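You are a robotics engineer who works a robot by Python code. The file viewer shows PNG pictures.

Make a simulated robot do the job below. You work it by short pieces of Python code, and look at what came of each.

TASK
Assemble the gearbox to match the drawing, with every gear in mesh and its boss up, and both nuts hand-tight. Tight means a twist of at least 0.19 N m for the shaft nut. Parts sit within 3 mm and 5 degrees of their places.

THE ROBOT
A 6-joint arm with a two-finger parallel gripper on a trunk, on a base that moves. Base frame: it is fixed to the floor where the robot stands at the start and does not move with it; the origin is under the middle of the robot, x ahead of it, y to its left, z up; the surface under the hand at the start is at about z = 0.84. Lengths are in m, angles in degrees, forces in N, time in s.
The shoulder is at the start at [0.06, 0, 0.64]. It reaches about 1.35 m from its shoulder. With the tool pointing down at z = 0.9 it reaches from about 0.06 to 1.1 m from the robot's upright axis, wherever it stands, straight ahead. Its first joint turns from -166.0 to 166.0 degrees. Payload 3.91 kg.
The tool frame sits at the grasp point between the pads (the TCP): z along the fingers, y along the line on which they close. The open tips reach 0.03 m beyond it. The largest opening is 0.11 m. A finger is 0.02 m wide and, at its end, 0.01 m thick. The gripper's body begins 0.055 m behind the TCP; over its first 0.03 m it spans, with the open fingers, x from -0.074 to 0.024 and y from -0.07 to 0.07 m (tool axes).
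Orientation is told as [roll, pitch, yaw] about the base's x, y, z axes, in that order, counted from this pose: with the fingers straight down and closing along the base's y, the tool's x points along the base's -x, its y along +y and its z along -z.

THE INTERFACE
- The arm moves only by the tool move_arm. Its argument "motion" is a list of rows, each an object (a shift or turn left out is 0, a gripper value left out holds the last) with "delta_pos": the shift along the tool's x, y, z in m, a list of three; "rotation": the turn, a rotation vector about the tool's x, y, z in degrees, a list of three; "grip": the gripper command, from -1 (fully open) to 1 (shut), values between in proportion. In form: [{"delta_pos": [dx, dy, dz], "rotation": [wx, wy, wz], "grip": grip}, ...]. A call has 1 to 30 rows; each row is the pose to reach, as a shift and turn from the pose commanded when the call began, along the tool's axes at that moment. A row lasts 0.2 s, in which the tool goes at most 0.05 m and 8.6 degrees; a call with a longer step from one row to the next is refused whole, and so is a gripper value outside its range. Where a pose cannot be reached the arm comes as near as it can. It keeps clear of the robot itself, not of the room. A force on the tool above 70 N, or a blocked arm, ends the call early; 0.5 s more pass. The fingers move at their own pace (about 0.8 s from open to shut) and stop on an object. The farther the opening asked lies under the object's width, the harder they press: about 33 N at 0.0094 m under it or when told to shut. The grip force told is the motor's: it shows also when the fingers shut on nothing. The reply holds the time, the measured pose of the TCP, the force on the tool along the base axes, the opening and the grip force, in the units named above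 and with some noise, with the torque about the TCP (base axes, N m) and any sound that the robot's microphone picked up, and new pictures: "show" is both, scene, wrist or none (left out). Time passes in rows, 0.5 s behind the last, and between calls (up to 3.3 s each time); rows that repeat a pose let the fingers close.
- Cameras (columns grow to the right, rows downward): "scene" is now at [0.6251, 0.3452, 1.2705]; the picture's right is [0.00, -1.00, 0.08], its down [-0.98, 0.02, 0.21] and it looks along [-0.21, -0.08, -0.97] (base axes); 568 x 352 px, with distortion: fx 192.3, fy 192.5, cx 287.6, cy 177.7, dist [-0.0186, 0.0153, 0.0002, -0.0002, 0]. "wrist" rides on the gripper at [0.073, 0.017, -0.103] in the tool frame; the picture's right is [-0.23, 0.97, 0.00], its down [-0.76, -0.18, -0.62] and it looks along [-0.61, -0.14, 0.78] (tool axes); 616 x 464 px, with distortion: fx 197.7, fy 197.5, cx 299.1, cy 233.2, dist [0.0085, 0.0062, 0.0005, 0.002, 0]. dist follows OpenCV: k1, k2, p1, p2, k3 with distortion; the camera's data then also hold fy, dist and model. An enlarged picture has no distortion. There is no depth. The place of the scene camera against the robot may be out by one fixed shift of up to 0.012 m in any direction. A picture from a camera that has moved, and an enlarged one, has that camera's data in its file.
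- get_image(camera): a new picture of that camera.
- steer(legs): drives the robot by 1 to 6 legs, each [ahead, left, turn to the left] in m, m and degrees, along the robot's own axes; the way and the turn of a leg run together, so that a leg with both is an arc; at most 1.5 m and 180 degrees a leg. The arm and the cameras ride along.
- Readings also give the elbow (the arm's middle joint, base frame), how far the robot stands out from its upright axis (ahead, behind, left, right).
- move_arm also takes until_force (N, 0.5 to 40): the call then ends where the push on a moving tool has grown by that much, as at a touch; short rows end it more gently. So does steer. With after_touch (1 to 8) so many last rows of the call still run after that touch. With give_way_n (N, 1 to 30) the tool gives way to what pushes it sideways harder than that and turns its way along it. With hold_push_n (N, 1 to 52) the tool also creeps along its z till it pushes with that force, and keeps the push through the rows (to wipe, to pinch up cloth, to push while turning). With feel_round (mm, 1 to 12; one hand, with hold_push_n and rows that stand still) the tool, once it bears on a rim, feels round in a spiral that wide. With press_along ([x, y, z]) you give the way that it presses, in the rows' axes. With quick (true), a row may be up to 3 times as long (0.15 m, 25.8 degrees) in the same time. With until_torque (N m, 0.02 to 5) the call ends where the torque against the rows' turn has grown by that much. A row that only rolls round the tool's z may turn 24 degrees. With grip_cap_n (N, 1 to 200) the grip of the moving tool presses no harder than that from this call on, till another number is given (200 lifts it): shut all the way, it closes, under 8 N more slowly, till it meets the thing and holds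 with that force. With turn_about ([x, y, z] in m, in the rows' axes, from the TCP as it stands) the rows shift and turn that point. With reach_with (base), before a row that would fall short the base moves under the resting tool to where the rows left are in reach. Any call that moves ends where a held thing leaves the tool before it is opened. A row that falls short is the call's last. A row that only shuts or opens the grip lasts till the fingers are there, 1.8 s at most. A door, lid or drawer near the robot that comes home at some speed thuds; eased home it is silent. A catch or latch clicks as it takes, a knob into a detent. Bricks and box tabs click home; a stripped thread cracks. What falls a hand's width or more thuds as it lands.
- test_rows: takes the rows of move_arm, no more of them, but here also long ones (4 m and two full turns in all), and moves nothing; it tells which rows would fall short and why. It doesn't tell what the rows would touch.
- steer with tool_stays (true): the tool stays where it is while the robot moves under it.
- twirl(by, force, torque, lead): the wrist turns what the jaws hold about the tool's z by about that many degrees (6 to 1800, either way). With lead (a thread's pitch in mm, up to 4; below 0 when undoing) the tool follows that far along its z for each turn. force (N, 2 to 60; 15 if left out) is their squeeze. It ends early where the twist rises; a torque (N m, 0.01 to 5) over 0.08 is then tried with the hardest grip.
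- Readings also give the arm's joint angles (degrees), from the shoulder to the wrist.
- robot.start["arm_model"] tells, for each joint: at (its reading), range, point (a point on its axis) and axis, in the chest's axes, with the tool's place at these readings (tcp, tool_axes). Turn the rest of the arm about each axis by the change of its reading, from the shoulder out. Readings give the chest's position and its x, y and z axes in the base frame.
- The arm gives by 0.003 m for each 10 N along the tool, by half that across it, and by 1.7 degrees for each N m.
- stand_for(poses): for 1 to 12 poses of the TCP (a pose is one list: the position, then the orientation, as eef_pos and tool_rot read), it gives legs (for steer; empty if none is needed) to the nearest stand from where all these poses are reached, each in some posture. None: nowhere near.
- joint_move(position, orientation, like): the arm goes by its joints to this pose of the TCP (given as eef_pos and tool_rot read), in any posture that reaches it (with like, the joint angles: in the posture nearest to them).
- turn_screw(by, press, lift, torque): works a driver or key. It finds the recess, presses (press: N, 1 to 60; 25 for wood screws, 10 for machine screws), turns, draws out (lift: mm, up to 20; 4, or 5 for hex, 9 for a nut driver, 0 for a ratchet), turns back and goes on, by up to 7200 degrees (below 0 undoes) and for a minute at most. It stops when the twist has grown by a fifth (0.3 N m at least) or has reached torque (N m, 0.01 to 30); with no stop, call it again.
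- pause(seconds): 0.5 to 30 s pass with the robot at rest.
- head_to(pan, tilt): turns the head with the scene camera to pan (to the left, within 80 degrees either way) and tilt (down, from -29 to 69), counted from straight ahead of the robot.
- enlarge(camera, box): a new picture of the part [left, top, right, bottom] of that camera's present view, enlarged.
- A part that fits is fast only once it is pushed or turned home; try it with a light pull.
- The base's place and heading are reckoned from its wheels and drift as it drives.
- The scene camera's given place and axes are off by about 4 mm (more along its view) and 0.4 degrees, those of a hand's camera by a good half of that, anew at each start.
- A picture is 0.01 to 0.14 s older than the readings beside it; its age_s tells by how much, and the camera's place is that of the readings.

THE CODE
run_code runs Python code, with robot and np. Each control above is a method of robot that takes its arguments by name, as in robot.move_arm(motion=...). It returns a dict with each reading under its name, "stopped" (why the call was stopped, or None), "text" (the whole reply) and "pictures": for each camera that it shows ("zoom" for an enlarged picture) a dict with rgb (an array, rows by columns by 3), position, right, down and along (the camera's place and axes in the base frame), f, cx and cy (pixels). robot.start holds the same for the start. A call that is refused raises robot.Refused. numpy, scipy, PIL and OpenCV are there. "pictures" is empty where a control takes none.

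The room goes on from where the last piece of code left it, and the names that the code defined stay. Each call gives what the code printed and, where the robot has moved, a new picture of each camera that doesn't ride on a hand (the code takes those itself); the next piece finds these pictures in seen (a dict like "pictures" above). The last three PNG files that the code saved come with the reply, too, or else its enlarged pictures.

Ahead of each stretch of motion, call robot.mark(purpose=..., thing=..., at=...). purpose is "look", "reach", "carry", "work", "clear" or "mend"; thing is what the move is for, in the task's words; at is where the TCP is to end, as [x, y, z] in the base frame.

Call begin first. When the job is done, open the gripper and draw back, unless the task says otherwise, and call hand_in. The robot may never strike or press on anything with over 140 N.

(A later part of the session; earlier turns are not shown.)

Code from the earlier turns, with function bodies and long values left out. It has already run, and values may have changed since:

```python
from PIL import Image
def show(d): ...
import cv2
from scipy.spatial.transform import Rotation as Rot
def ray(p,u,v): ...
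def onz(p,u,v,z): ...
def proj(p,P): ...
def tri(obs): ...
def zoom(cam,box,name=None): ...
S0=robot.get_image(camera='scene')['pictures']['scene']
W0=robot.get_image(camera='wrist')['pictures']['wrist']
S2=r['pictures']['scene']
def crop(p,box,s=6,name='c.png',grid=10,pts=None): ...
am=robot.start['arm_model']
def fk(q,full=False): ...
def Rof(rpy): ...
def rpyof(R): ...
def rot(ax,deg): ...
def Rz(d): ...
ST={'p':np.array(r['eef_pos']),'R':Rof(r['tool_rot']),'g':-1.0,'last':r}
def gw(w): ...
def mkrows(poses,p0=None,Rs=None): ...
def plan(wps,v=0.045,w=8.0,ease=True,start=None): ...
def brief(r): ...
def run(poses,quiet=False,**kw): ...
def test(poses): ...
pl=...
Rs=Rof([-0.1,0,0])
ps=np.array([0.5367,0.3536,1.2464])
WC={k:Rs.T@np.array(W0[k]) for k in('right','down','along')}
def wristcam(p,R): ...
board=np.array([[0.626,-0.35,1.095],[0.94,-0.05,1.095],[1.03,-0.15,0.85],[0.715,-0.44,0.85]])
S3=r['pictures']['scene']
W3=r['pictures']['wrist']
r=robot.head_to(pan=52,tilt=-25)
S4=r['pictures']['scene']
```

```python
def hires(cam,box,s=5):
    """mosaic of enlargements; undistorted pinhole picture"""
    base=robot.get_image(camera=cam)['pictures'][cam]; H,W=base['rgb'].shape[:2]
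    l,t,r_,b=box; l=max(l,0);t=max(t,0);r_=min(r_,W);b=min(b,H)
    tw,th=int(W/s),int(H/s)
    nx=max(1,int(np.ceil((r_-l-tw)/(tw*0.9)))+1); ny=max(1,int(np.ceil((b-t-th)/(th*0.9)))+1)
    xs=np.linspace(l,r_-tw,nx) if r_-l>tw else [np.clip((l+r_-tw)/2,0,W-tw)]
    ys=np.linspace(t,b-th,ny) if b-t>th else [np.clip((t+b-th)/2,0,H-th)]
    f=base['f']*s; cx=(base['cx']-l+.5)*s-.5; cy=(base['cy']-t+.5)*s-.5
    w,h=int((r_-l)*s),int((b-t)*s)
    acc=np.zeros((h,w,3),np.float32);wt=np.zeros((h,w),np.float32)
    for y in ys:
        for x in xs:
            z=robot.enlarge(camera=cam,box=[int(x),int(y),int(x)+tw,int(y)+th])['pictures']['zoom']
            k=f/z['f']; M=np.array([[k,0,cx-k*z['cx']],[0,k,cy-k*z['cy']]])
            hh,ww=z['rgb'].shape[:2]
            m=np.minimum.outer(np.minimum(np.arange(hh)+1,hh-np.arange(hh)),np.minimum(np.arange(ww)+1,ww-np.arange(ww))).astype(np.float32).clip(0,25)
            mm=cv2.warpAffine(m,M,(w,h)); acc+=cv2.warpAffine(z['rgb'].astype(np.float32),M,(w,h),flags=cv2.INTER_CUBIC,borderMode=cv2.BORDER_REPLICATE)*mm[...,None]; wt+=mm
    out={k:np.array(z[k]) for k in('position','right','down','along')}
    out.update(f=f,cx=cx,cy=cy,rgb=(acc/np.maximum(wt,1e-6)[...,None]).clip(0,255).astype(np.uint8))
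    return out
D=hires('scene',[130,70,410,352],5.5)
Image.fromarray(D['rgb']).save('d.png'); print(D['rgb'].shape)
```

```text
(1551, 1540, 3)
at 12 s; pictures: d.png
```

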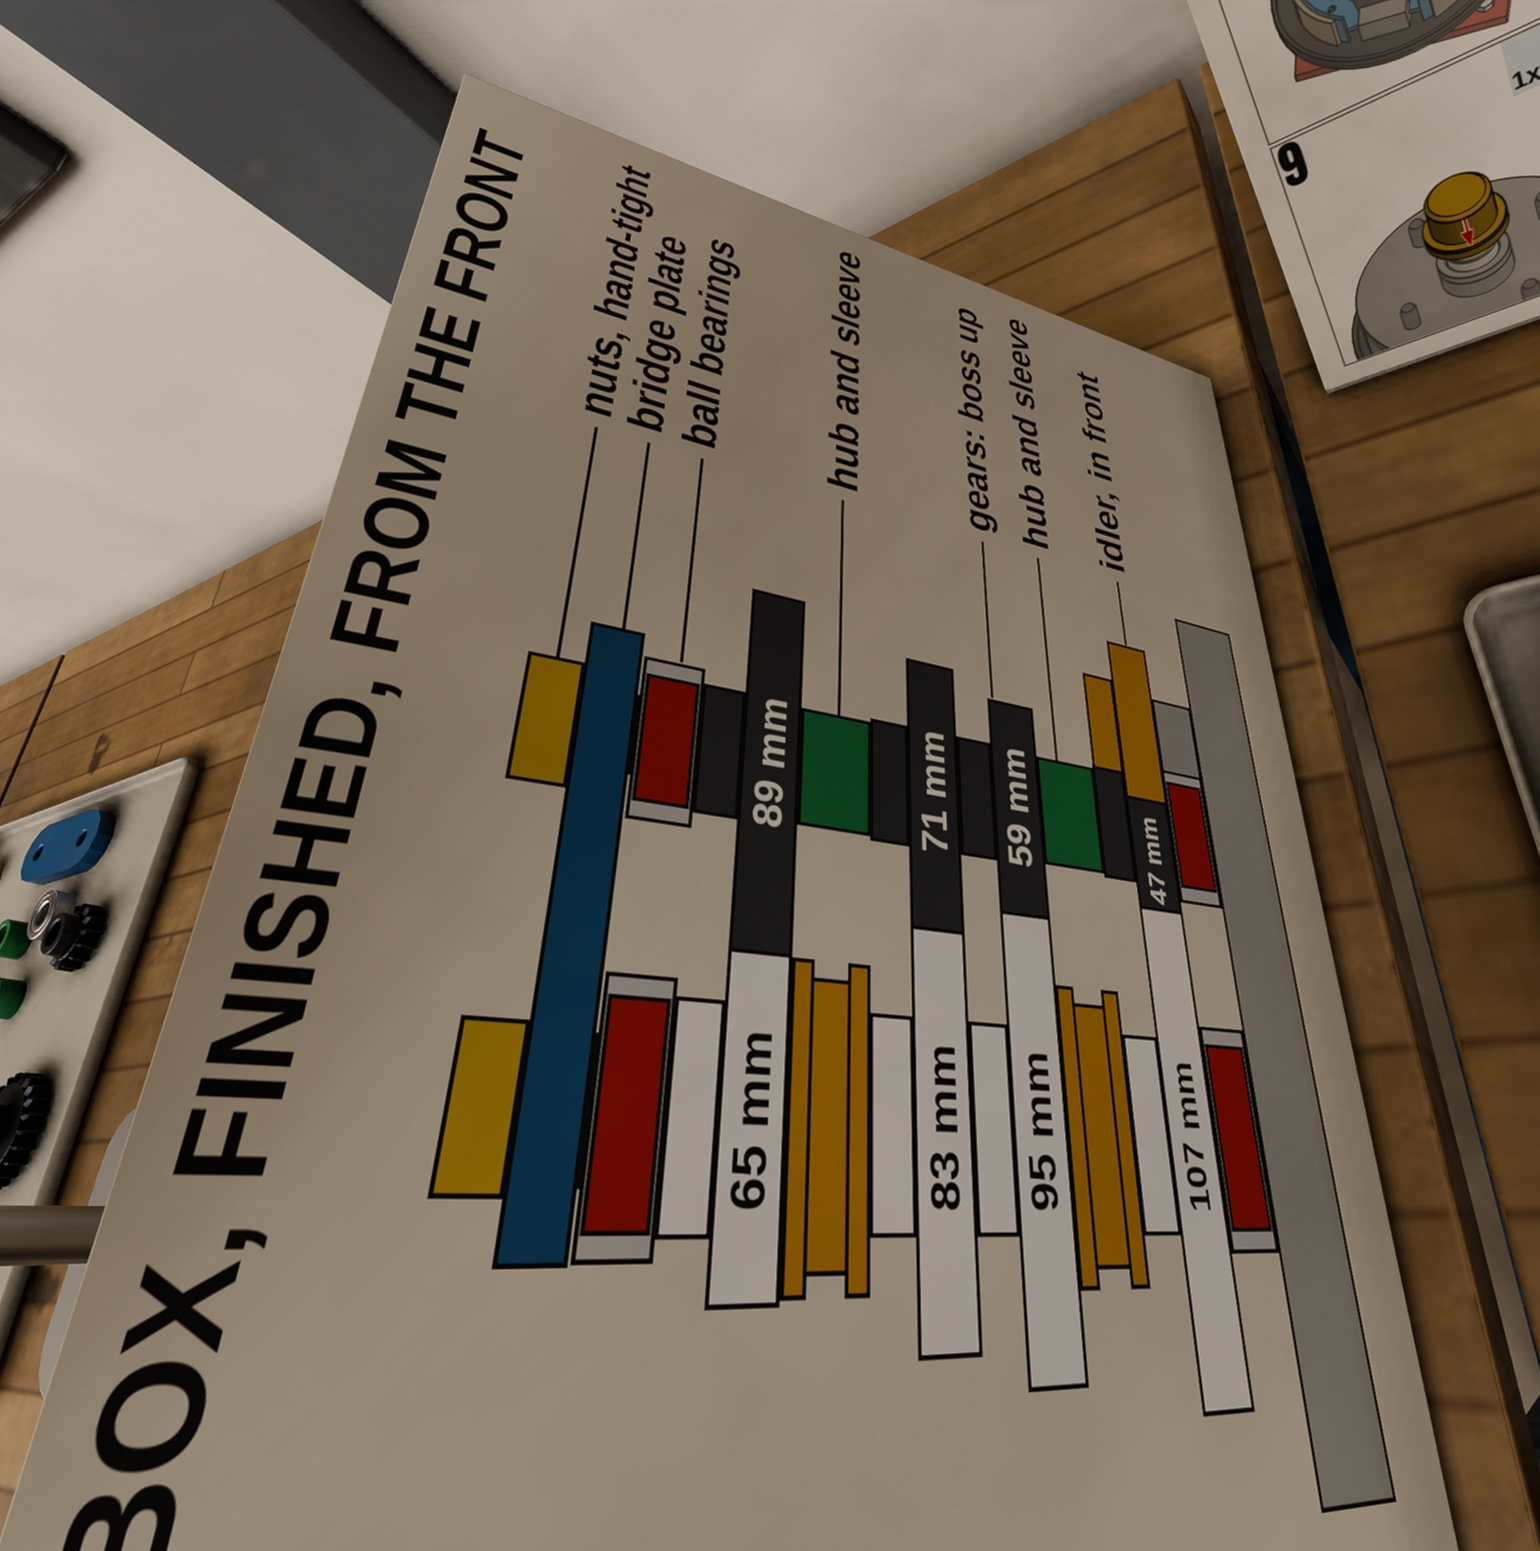

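```python
def nrm(v): return v/np.linalg.norm(v)
def pl_n(p,a,b): return nrm(np.cross(ray(p,*a)[1],ray(p,*b)[1]))
dh=nrm(np.cross(pl_n(D,(465,75),(0,1545)),pl_n(D,(1228,634),(1395,1500))))
dv=nrm(np.cross(pl_n(D,(465,75),(1210,378)),pl_n(D,(573,1262),(1278,1251))))
if dh[0]<0: dh=-dh
if dv[2]<0: dv=-dv
print(dh,dv,dh@dv)
nn=nrm(np.cross(dh,dv))
def dpl(u,v):
    o,r_=ray(D,u,v); X=r_/(abs(r_@nn)); return np.array([X@dh,X@dv])
a=dpl(1204,1414);b=dpl(905.5,660);c=dpl(919,1358)
sc=89/abs(dpl(753,590)[0]-dpl(729,958)[0])
# scale from left gears: 107 minus 65 => 21 mm a side
sc2=21/abs(dpl(1204,1414)[0]-dpl(706,1308)[0]); print(sc,sc2)
org=dpl(1322,1510)
def warpD(sc):
    k=6
    xs=np.arange(-10,200,1/k);ys=np.arange(205,-20,-1/k)
    X,Y=np.meshgrid(xs,ys)
    r0=ray(D,1322,1510)[1]; X0=r0/abs(r0@nn)
    P=X0+X[...,None]/sc*dh+Y[...,None]/sc*dv
    u=(P@D['right'])/(P@D['along'])*D['f']+D['cx'];v=(P@D['down'])/(P@D['along'])*D['f']+D['cy']
    return cv2.remap(D['rgb'],u.astype(np.float32),v.astype(np.float32),cv2.INTER_CUBIC)
im=warpD(sc2); Image.fromarray(im).save('d.png')
for n,pt in dict(g107l=(1204,1414),g107b=(1253,1410),g95=(1030,1390),g95b=(1087,1386),g83=(919,1358),g83b=(981,1355),g65=(706,1308),g65b=(779,1305),brgL=(1232,1251),brgR=(1200,1028),topbL=(573,1262),topbLb=(653,1262),topbR=(607,973),bridgeL=(494,1268),bridgeLb=(567,1267),bridgeR=(592,623),nutL=(429,1197),nutR=(461,1017),nut2L=(507,777),nut2R=(529,653),g89=(753,590),g71=(907,659),g59=(989,699),idl=(1107,642),idlL=(1128,797),idlboss=(1083,673),hubL=(846,1297),hubLb=(868,1296),hubtop=(783,1300),hubR=(849,965),hubin=(806,1275),bossL=(871,1236),bossR=(872,1015),slL=(800,823),slR=(803,709),boss2L=(871,840),boss2R=(871,718),b2L=(627,817),b2R=(647,658),base=(1176,620),stub=(1153,700)).items(): print(n,((dpl(*pt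)-org)*sc2).round(1))
```

```text
[0.7283 0.6853 0.0028] [-0.348   0.3672  0.8626] 0.0006214603520109632
216.63840176256616 210.35985695309293
g107l [17.4 28.2]
g107b [17.3 14.8]
g95 [23.5 70.4]
g95b [23.5 56.9]
g83 [29.5 94.6]
g83b [29.4 81. ]
g65 [ 38.4 136.9]
g65b [ 38.5 123.1]
brgL [45.6 14.2]
brgR [92.  14.1]
topbL [ 45.5 161. ]
topbLb [ 45.3 147.1]
topbR [ 92.2 161.2]
bridgeL [ 44.9 173.8]
bridgeLb [ 44.8 161.9]
bridgeR [165.2 174. ]
nutL [ 54.9 185.9]
nutR [ 82.6 186.1]
nut2L [127.3 185.8]
nut2R [154.9 186. ]
g89 [183.6 137. ]
g71 [174.7  94.4]
g59 [168.6  70.1]
idl [195.5  28. ]
idlL [148.9  27.5]
idlboss [183.3  38.1]
hubL [ 39.4 109.8]
hubLb [ 39.4 105.2]
hubtop [ 39.2 122.4]
hubR [ 98.3 109.9]
hubin [ 42.9 118. ]
bossL [ 49.  104.6]
bossR [ 88.7 104.4]
slL [127.5 122.4]
slR [155.  122.7]
boss2L [126.1 104.7]
boss2R [156.3 104.7]
b2L [122.9 161. ]
b2R [159.6 160.9]
base [210.   -0.3]
stub [180.2  13.7]
at 12 s; pictures: d.png
```

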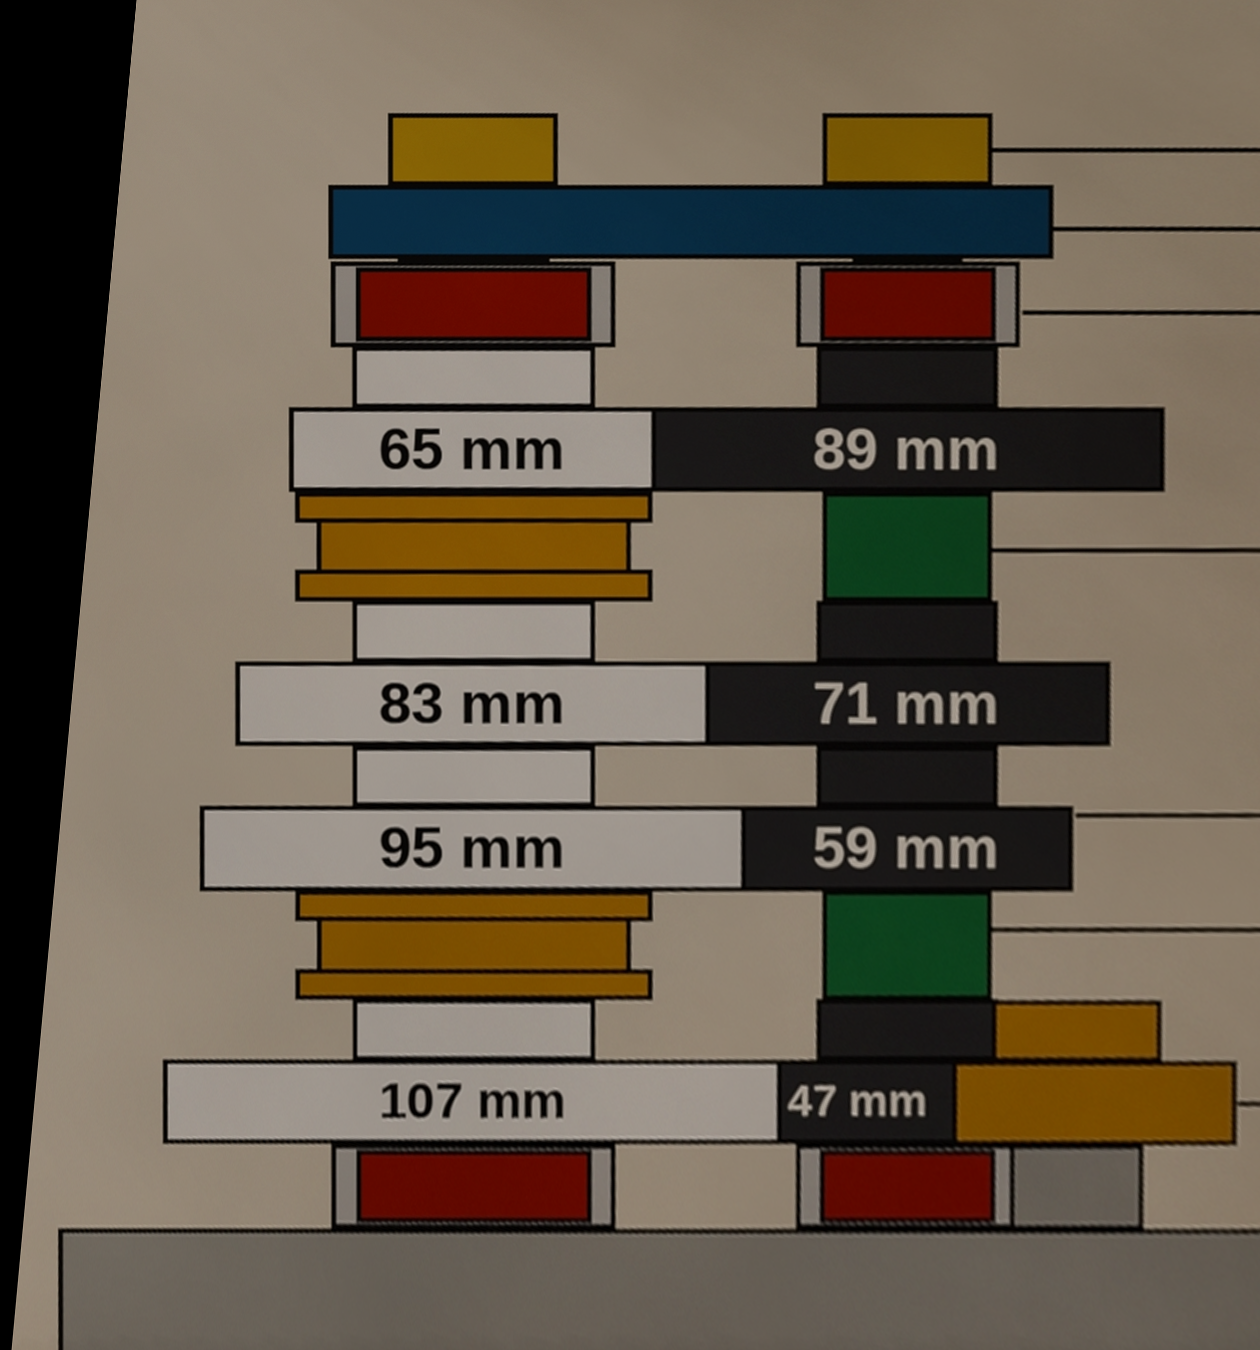

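```python
G4=hires('scene',[0,190,170,352],5); Image.fromarray(G4['rgb']).rotate(-90,expand=True).save('g.png')
robot.mark(purpose='reach',thing='large ball bearing',at=[0.66,0.03,1.17])
r=robot.head_to(pan=0,tilt=27)
pl=plan([([0.77,-0.36,1.21],rot([0.6,0.8,0],-14)@Rof([0,0,41]),None),([0.72,-0.16,1.21],rot([0.6,0.8,0],-6)@Rof([0,0,42]),None),([0.66,0.03,1.17],Rof([0,0,43]),None)])
test(pl)
r=run(pl,show='both')
print(r['text'])
for c in ('scene','wrist'): print({a:b for a,b in r['pictures'][c].items() if a!='rgb'})
Image.fromarray(r['pictures']['wrist']['rgb']).save('w.png')
```

```text
15 every row is in reach
t 17.4 p [0.6584, 0.0296, 1.1704] rot [-0.2, -0.1, 43.0] F [0.2, -0.4, 0.5] T [0.0, -0.02, 0.01] w 0.1099 ff 0.0 q [-2.8, 1.9, 0.0, 77.4, -0.1, 100.4, -40.1] STOP: None
   > joints allow a turn about the tool's z of: [210.0, -130.0]
clock: 17.4
eef_pos: [0.6584, 0.0296, 1.1704]
tool_rot: [-0.2, -0.1, 43.0]
wrist_force: [0.2, -0.4, 0.5]
torque: [0.0, -0.02, 0.01]
width: 0.1099
finger_force: 0.0
joint angles: [-2.8, 1.9, 0.0, 77.4, -0.1, 100.4, -40.1]
elbow: [0.1249, 0.0024, 1.2306]
joints allow a turn about the tool's z of: [210.0, -130.0]
robot x, y, heading: [0.0016, -0.0017, -0.0]
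stands out: [0.763, 0.305, 0.305, 0.305]
chest position: [0.0605, -0.0013, 0.6394]
chest axes: [[1.0, 0.0001, -0.0032], [-0.0001, 1.0, -0.0001], [0.0032, 0.0001, 1.0]]
head pan, tilt: [0.1, 27.1]
{'position': array([0.7027, 0.0701, 1.1973]), 'right': array([ 0.681 , -0.7323,  0.0018]), 'down': array([-0.6527, -0.6059,  0.4548]), 'along': array([-0.3319, -0.3109, -0.8906]), 'f': 192.3, 'cx': 287.6, 'cy': 177.7, 'fy': 192.5, 'dist': array([-0.0186,  0.0153,  0.0002, -0.0002,  0.    ]), 'model': 'radial', 'age_s': 0.017}
{'position': array([ 0.593 , -0.0088,  1.2732]), 'right': array([-0.4964,  0.868 , -0.0028]), 'down': array([0.6773, 0.3893, 0.6242]), 'along': array([ 0.5429,  0.308 , -0.7812]), 'f': 197.7, 'cx': 299.1, 'cy': 233.2, 'fy': 197.5, 'dist': array([0.0085, 0.0062, 0.0005, 0.002 , 0.    ]), 'model': 'radial', 'age_s': 0.022}
at 17 s; pictures: scene, g.png, w.png
```

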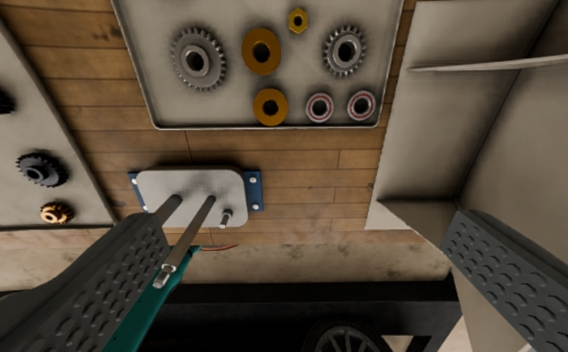

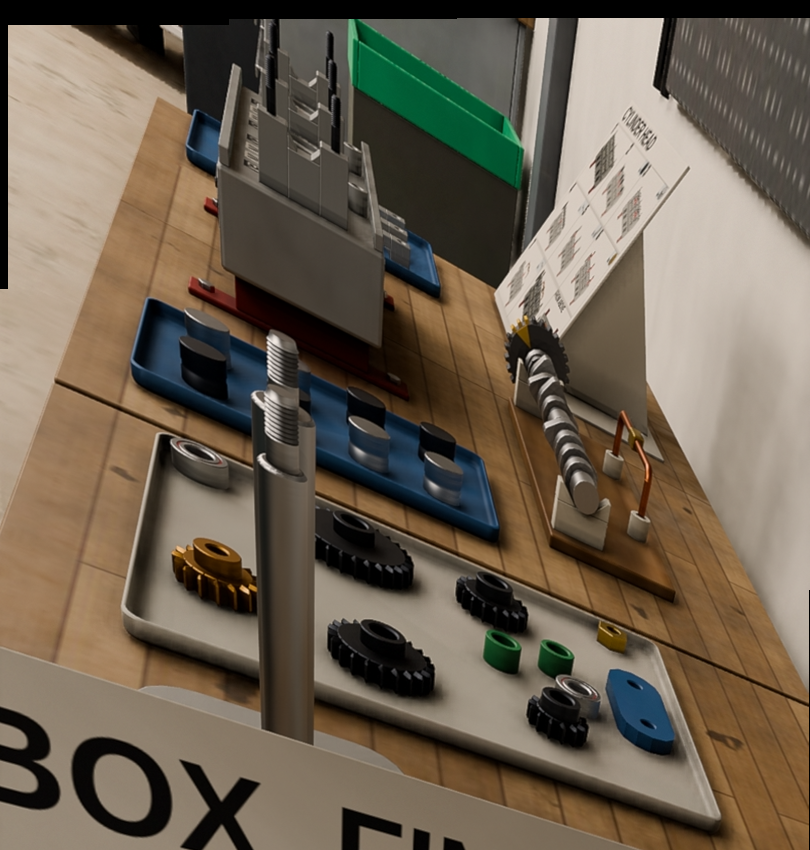

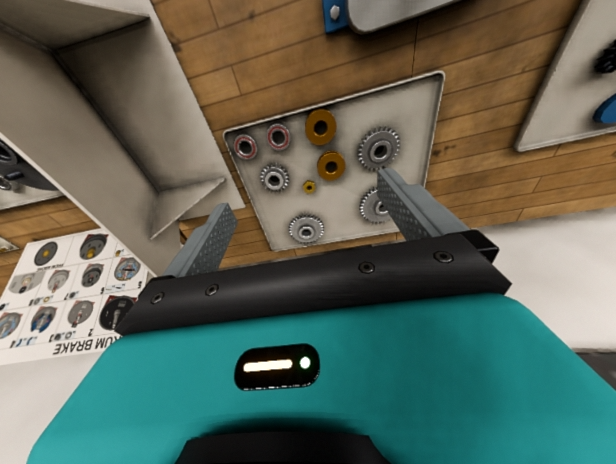

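```python
import time
VIEWS=[]
def snap(tag,s=4,sbox=(0,0,568,352),wbox=(0,0,616,300)):
    t=time.time()
    S=hires('scene',list(sbox),s); W=hires('wrist',list(wbox),s)
    r=ST['last']
    v=dict(tag=tag,S=S,W=W,p=np.array(r['eef_pos']),rpy=np.array(r['tool_rot']),q=np.array(r['joint angles']),w=r['width'],cmd=(ST['p'].copy(),ST['R'].copy()))
    VIEWS.append(v); print('snap',len(VIEWS)-1,tag,round(time.time()-t,1),'s',S['position'],W['position'])
    return v
v=snap('over tray1',4)
Image.fromarray(v['S']['rgb']).save('s.png');Image.fromarray(v['W']['rgb']).save('w.png')
for i in range(3): print(robot.get_image(camera='wrist')['pictures']['wrist']['position'])
```

```text
snap 0 over tray1 59.5 s [0.7027 0.0701 1.1973] [ 0.593  -0.0088  1.2732]
[ 0.593  -0.0088  1.2732]
[ 0.593  -0.0088  1.2732]
[ 0.593  -0.0088  1.2732]
at 17 s; pictures: none, as the robot has not moved
```

View /workdir/runs/start0/s.png

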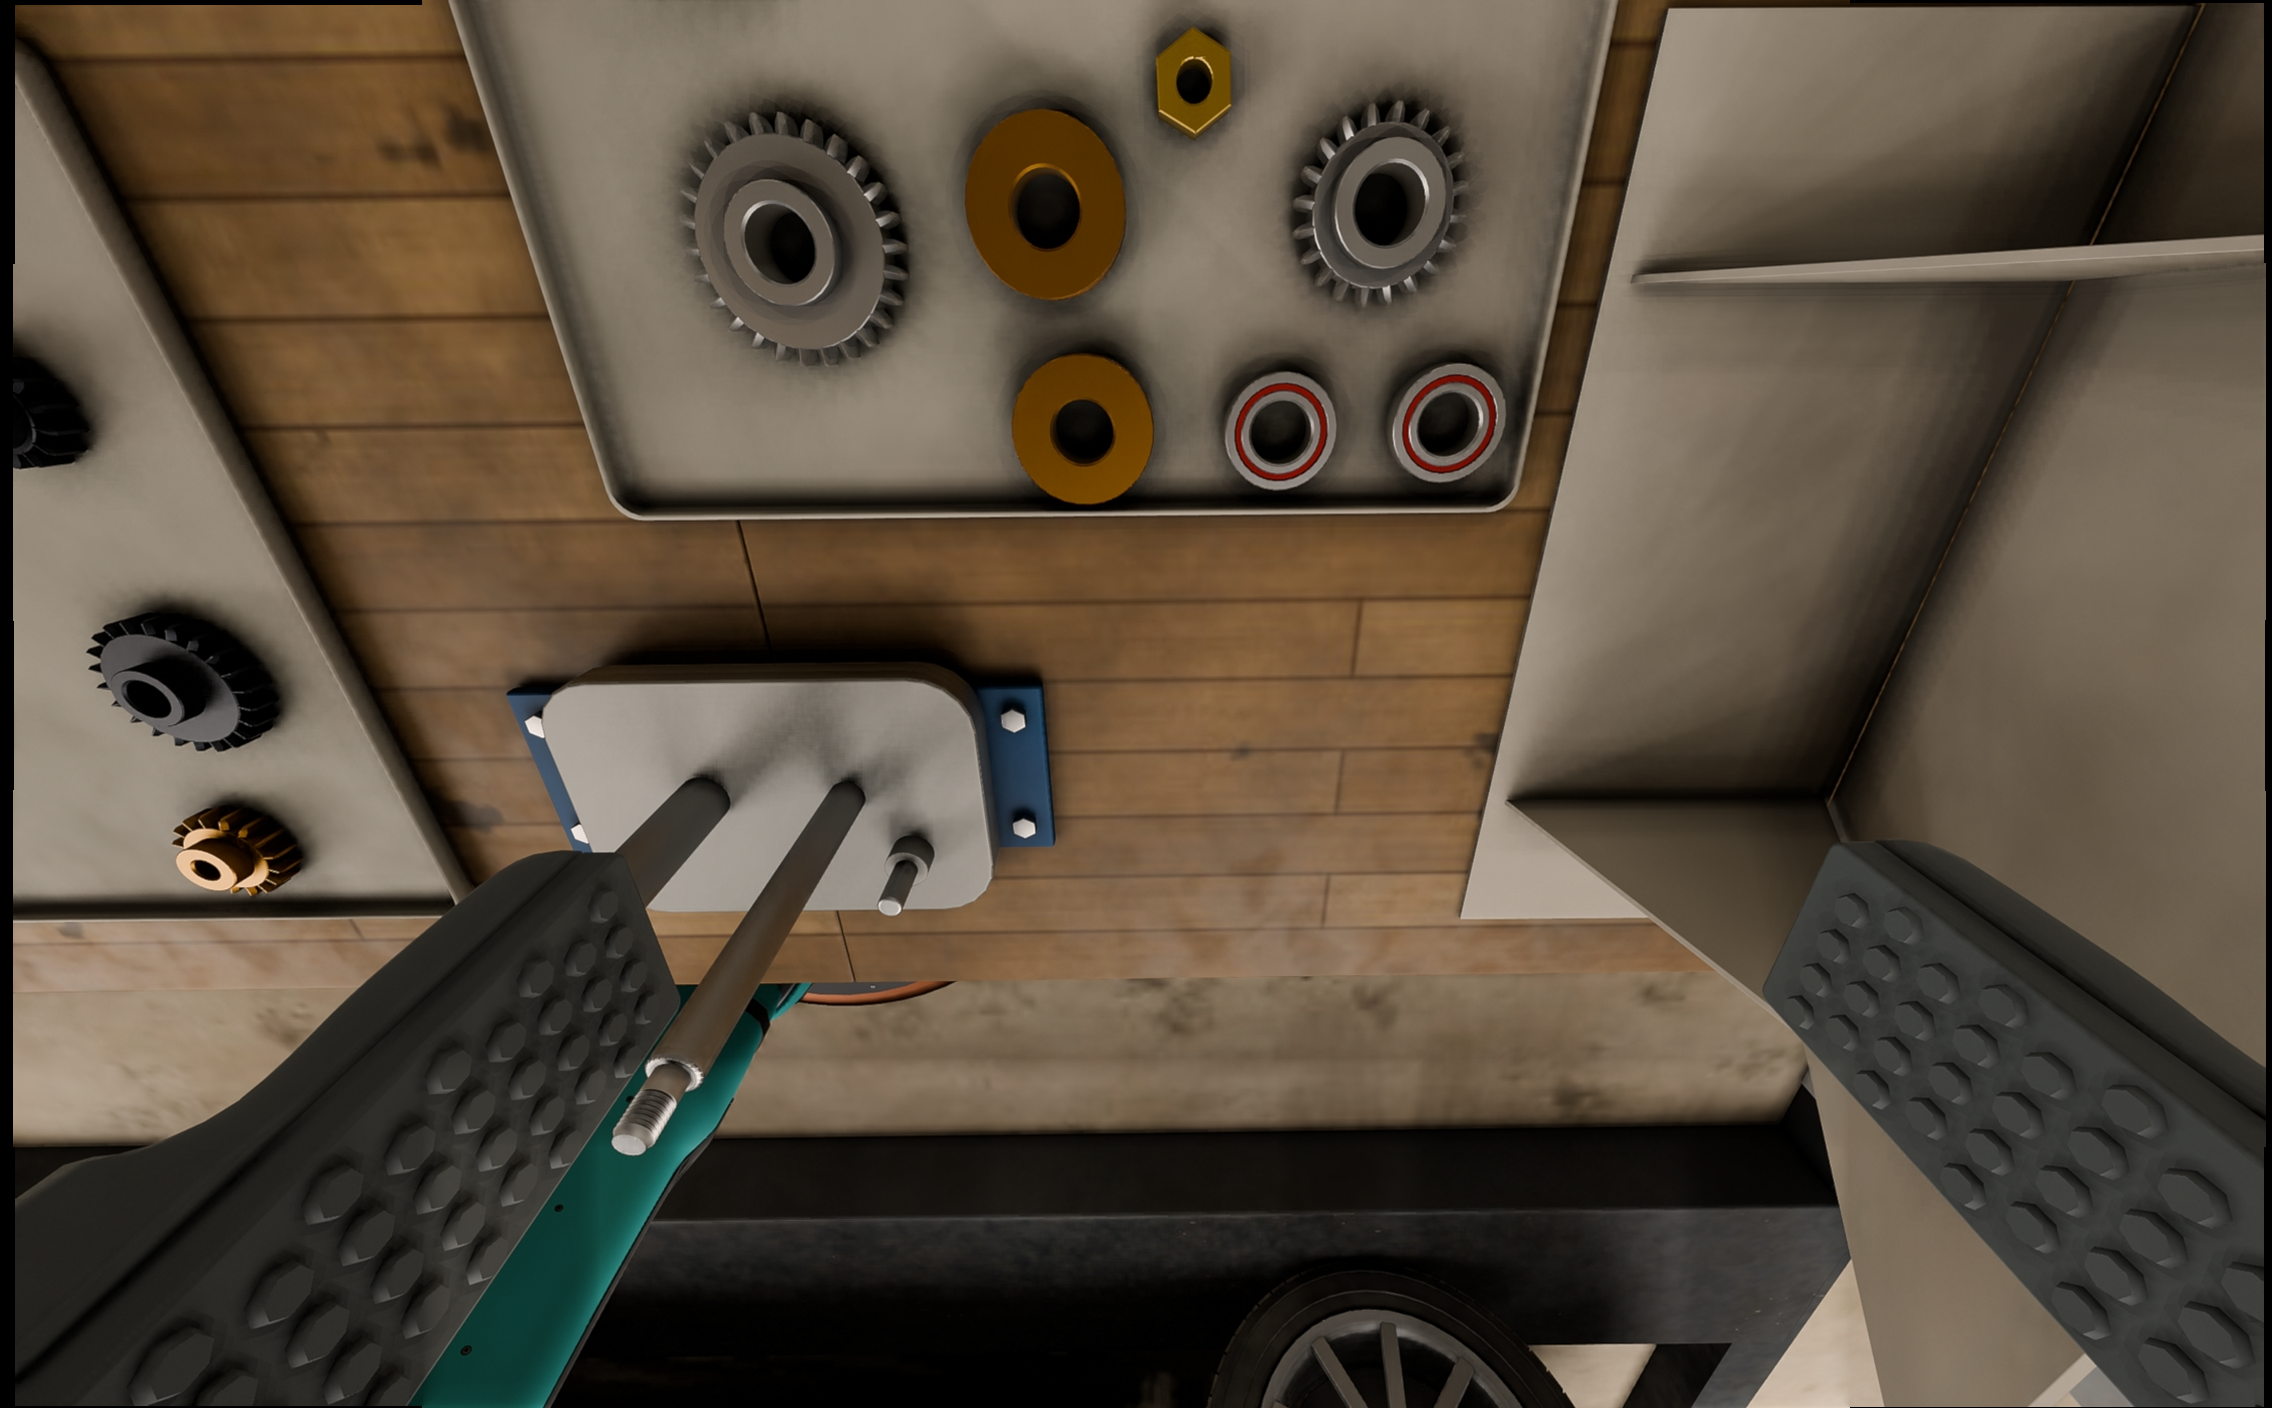

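View /workdir/runs/start0/w.png

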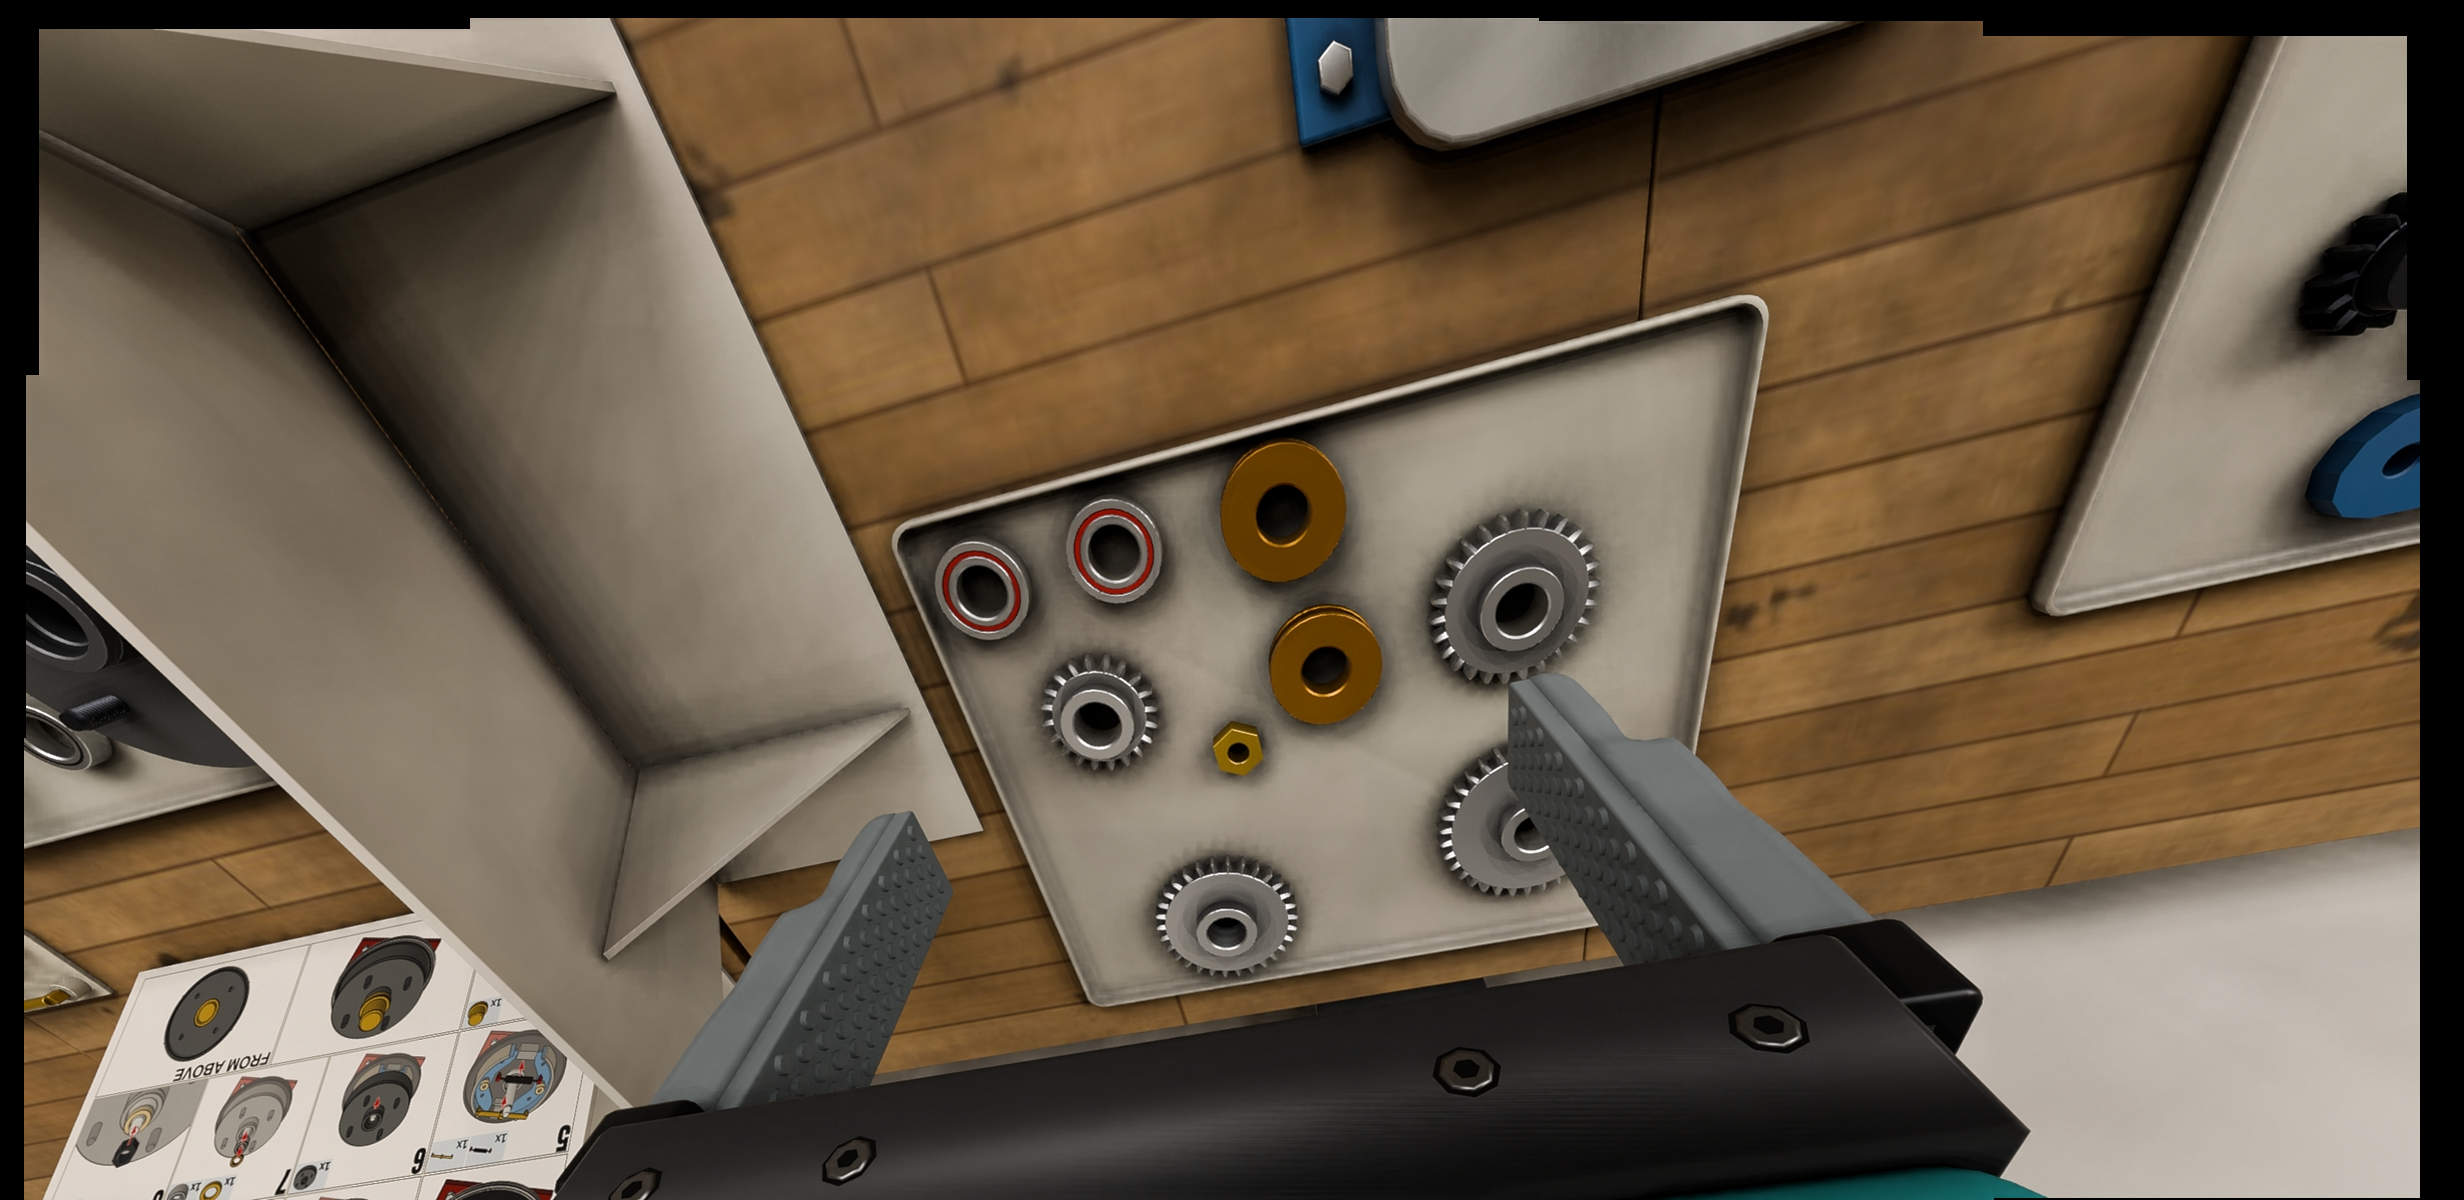

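```python
import os; print(os.cpu_count())
```

```text
2
at 17 s; pictures: none, as the robot has not moved
```

```python
from scipy.optimize import least_squares
from scipy.ndimage import map_coordinates, gaussian_filter
def camR(c): 
    M=np.stack([c['right'],c['down'],c['along']],1); U,_,Vt=np.linalg.svd(M); return U@Vt
# nominal wrist camera in the tool frame
rs=[Rof([-0.1,0,0]).T@camR(W0),Rof([-19.2,-4.7,40.5]).T@camR(W3),Rof([-0.2,-0.1,43.0]).T@camR(VIEWS[0]['W'])]
RWn=Rot.from_matrix(np.array(rs)).mean().as_matrix()
print([np.degrees(Rot.from_matrix(RWn.T@x).as_rotvec()) for x in rs]); print(RWn)
def toolpose(v): return v['p'],camR(v['W'])@RWn.T
p,R=toolpose(VIEWS[0])
PWn=R.T@(VIEWS[0]['W']['position']-p); PSn=R.T@(VIEWS[0]['S']['position']-p); RSn=R.T@camR(VIEWS[0]['S'])
print(PWn,WC['position'],PSn,RSn)
CAL={'S':np.zeros(6),'W':np.zeros(6)}
NOM={'S':(PSn,RSn),'W':(PWn,RWn)}
def cam(v,k,cal=None,dpose=None,tool=False):
    x=(cal or CAL)[k]; p,R=toolpose(v)
    if dpose is None: dpose=v.get('dpose',np.zeros(6))
    p=p+dpose[:3]; R=Rot.from_rotvec(dpose[3:]).as_matrix()@R
    if tool: p=np.zeros(3);R=np.eye(3)
    Rc=R@Rot.from_rotvec(x[3:]).as_matrix()@NOM[k][1]
    d=v[k]
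    return dict(position=p+R@(NOM[k][0]+x[:3]),right=Rc[:,0],down=Rc[:,1],along=Rc[:,2],f=d['f'],cx=d['cx'],cy=d['cy'],rgb=d['rgb'])
def prj(c,P):
    P=np.asarray(P)-c['position']; z=P@c['along']
    return np.stack([P@c['right']/z*c['f']+c['cx'],P@c['down']/z*c['f']+c['cy']],-1)
def rays(c,uv):
    uv=np.asarray(uv,float); d=((uv[...,0]-c['cx'])/c['f'])[...,None]*c['right']+((uv[...,1]-c['cy'])/c['f'])[...,None]*c['down']+c['along']
    return d
def bp(c,uv,z):
    d=rays(c,uv); return c['position']+d*((z-c['position'][2])/d[...,2])[...,None]
FC=np.array([[-.01,.055,.03],[.01,.055,.03],[-.01,-.055,.03],[.01,-.055,.03]])
v=VIEWS[0]
print(prj(cam(v,'S',tool=True),FC));print(prj(cam(v,'W',tool=True),FC))
a=crop(v['S'],(540,800,740,1050),4,None,20);b=crop(v['S'],(1720,800,1920,1050),4,None,20)
im=Image.new('RGB',(1600,1000));im.paste(a,(0,0));im.paste(b,(800,0));im.save('a.png')
a=crop(v['W'],(840,780,1000,940),5,None,20);b=crop(v['W'],(1460,650,1620,810),5,None,20)
im=Image.new('RGB',(1600,800));im.paste(a,(0,0));im.paste(b,(800,0));im.save('b.png')
```

```text
[array([0.0463, 0.0429, 0.0479]), array([-0.0561, -0.0592, -0.0868]), array([0.0098, 0.0163, 0.0389])]
[[-0.2286 -0.762  -0.6058]
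 [ 0.9735 -0.1787 -0.1426]
 [ 0.0004 -0.6224  0.7827]]
[ 0.0738  0.0162 -0.103 ] [ 0.0719  0.0166 -0.1029] [-0.0601 -0.0006 -0.0268] [[ 0.001   0.8898  0.4563]
 [-1.      0.0004  0.0014]
 [ 0.001  -0.4563  0.8898]]
[[ 570.3269  907.6552]
 [ 634.7825 1051.8212]
 [1723.3187  907.5611]
 [1660.2421 1051.9973]]
[[1499.6937  797.6777]
 [1499.9939  697.7871]
 [ 957.8634  904.8438]
 [ 915.1979  823.6922]]
at 17 s; pictures: a.png, b.png
```

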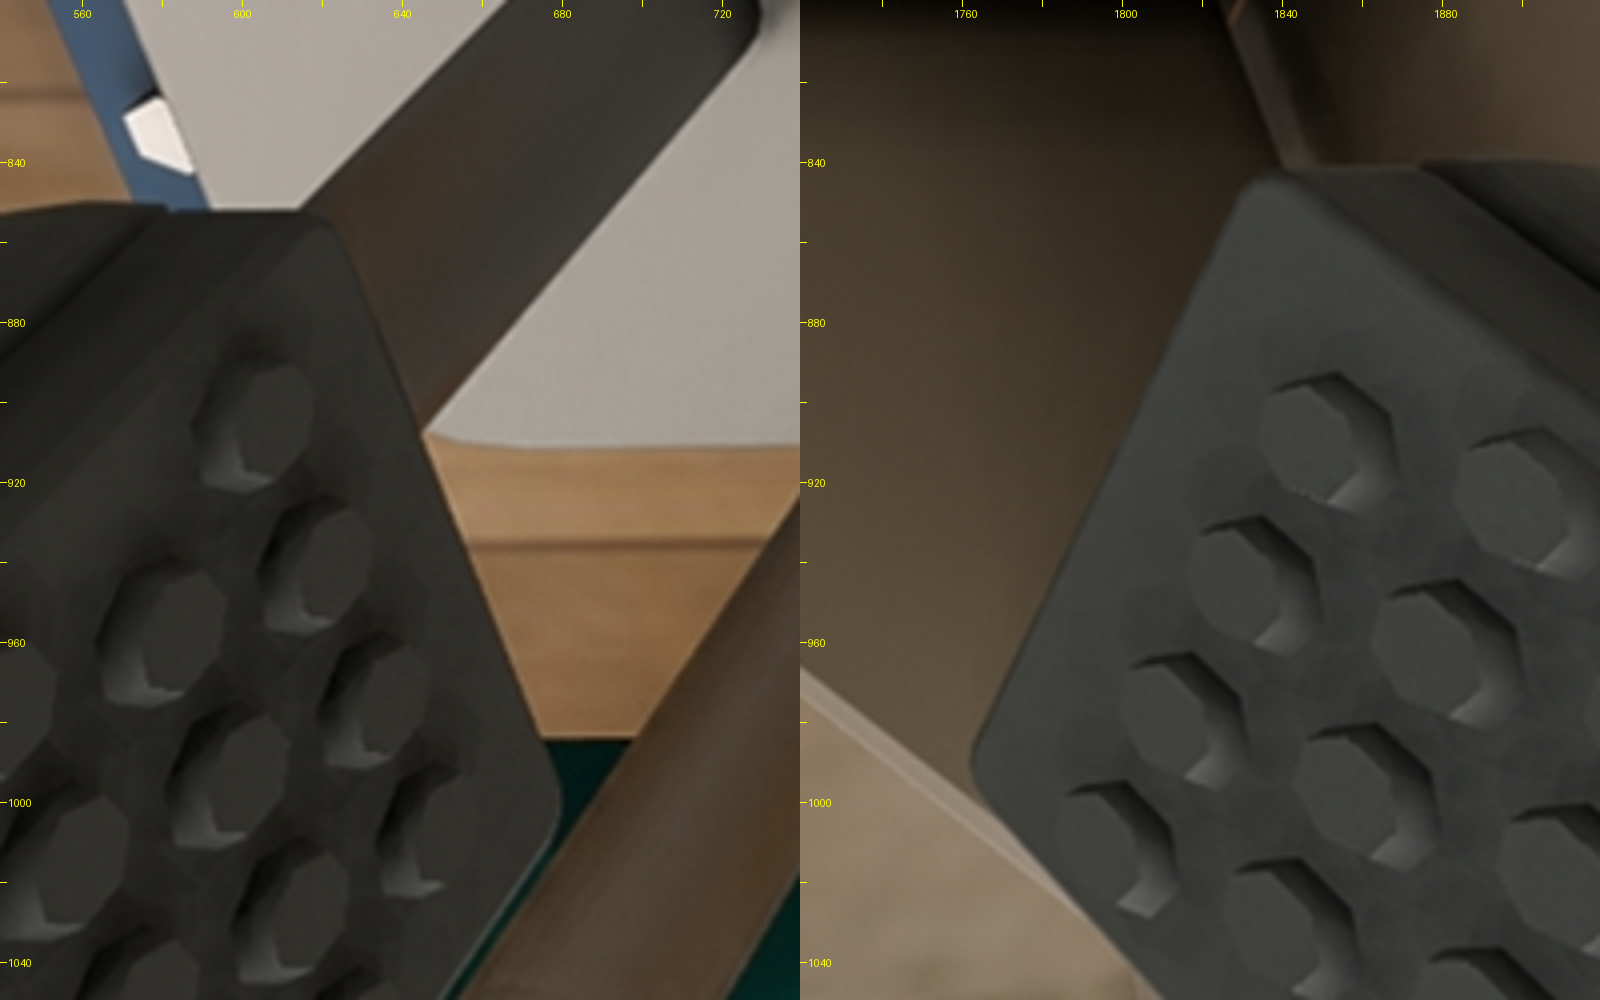

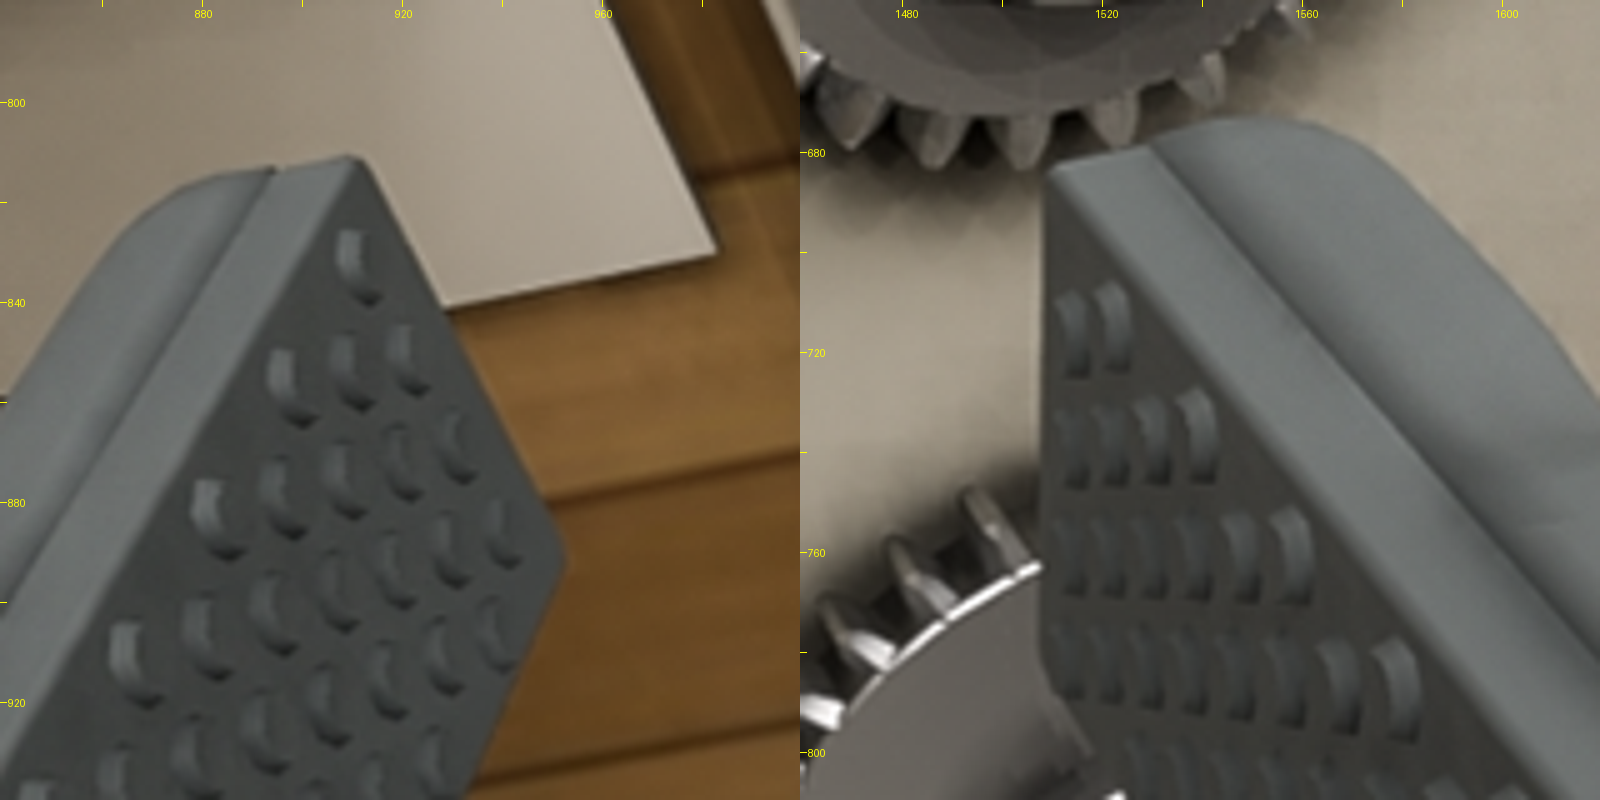

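```python
for W,S,e,q in ((W0,S0,[0.5367,0.3536,1.2464],am['at']),(W3,S3,[0.8003,-0.5518,1.1412],[36.8,30.4,0,41.9,.2,87.6,-76.5]),(VIEWS[0]['W'],VIEWS[0]['S'],[0.6584,0.0296,1.1704],VIEWS[0]['q'])):
    R=camR(W)@RWn.T
    print(R.T@(W['position']-e), W['position']-R@np.array([0.073,0.017,-0.103]),e,rpyof(R),fk(q)[0])
print(camR(W3).T@(S3['position']-W3['position']),camR(W0).T@(S2['position']-W0['position']))
```

```text
[ 0.072   0.0167 -0.1029] [0.5377 0.3533 1.2463] [0.5367, 0.3536, 1.2464] [-0.0277  0.0305 -0.0108] [0.5332 0.3521 1.2484]
[ 0.074   0.0173 -0.1033] [ 0.7993 -0.5522  1.1413] [0.8003, -0.5518, 1.1412] [-19.3138  -4.7196  40.5399] [ 0.7949 -0.549   1.1453]
[ 0.0738  0.0162 -0.103 ] [0.6583 0.0284 1.1704] [0.6584, 0.0296, 1.1704] [-0.1617 -0.099  42.9797] [0.6551 0.0289 1.1725]
[0.0764 0.057  0.1114] [0.077  0.0564 0.1106]
at 17 s; pictures: none, as the robot has not moved
```

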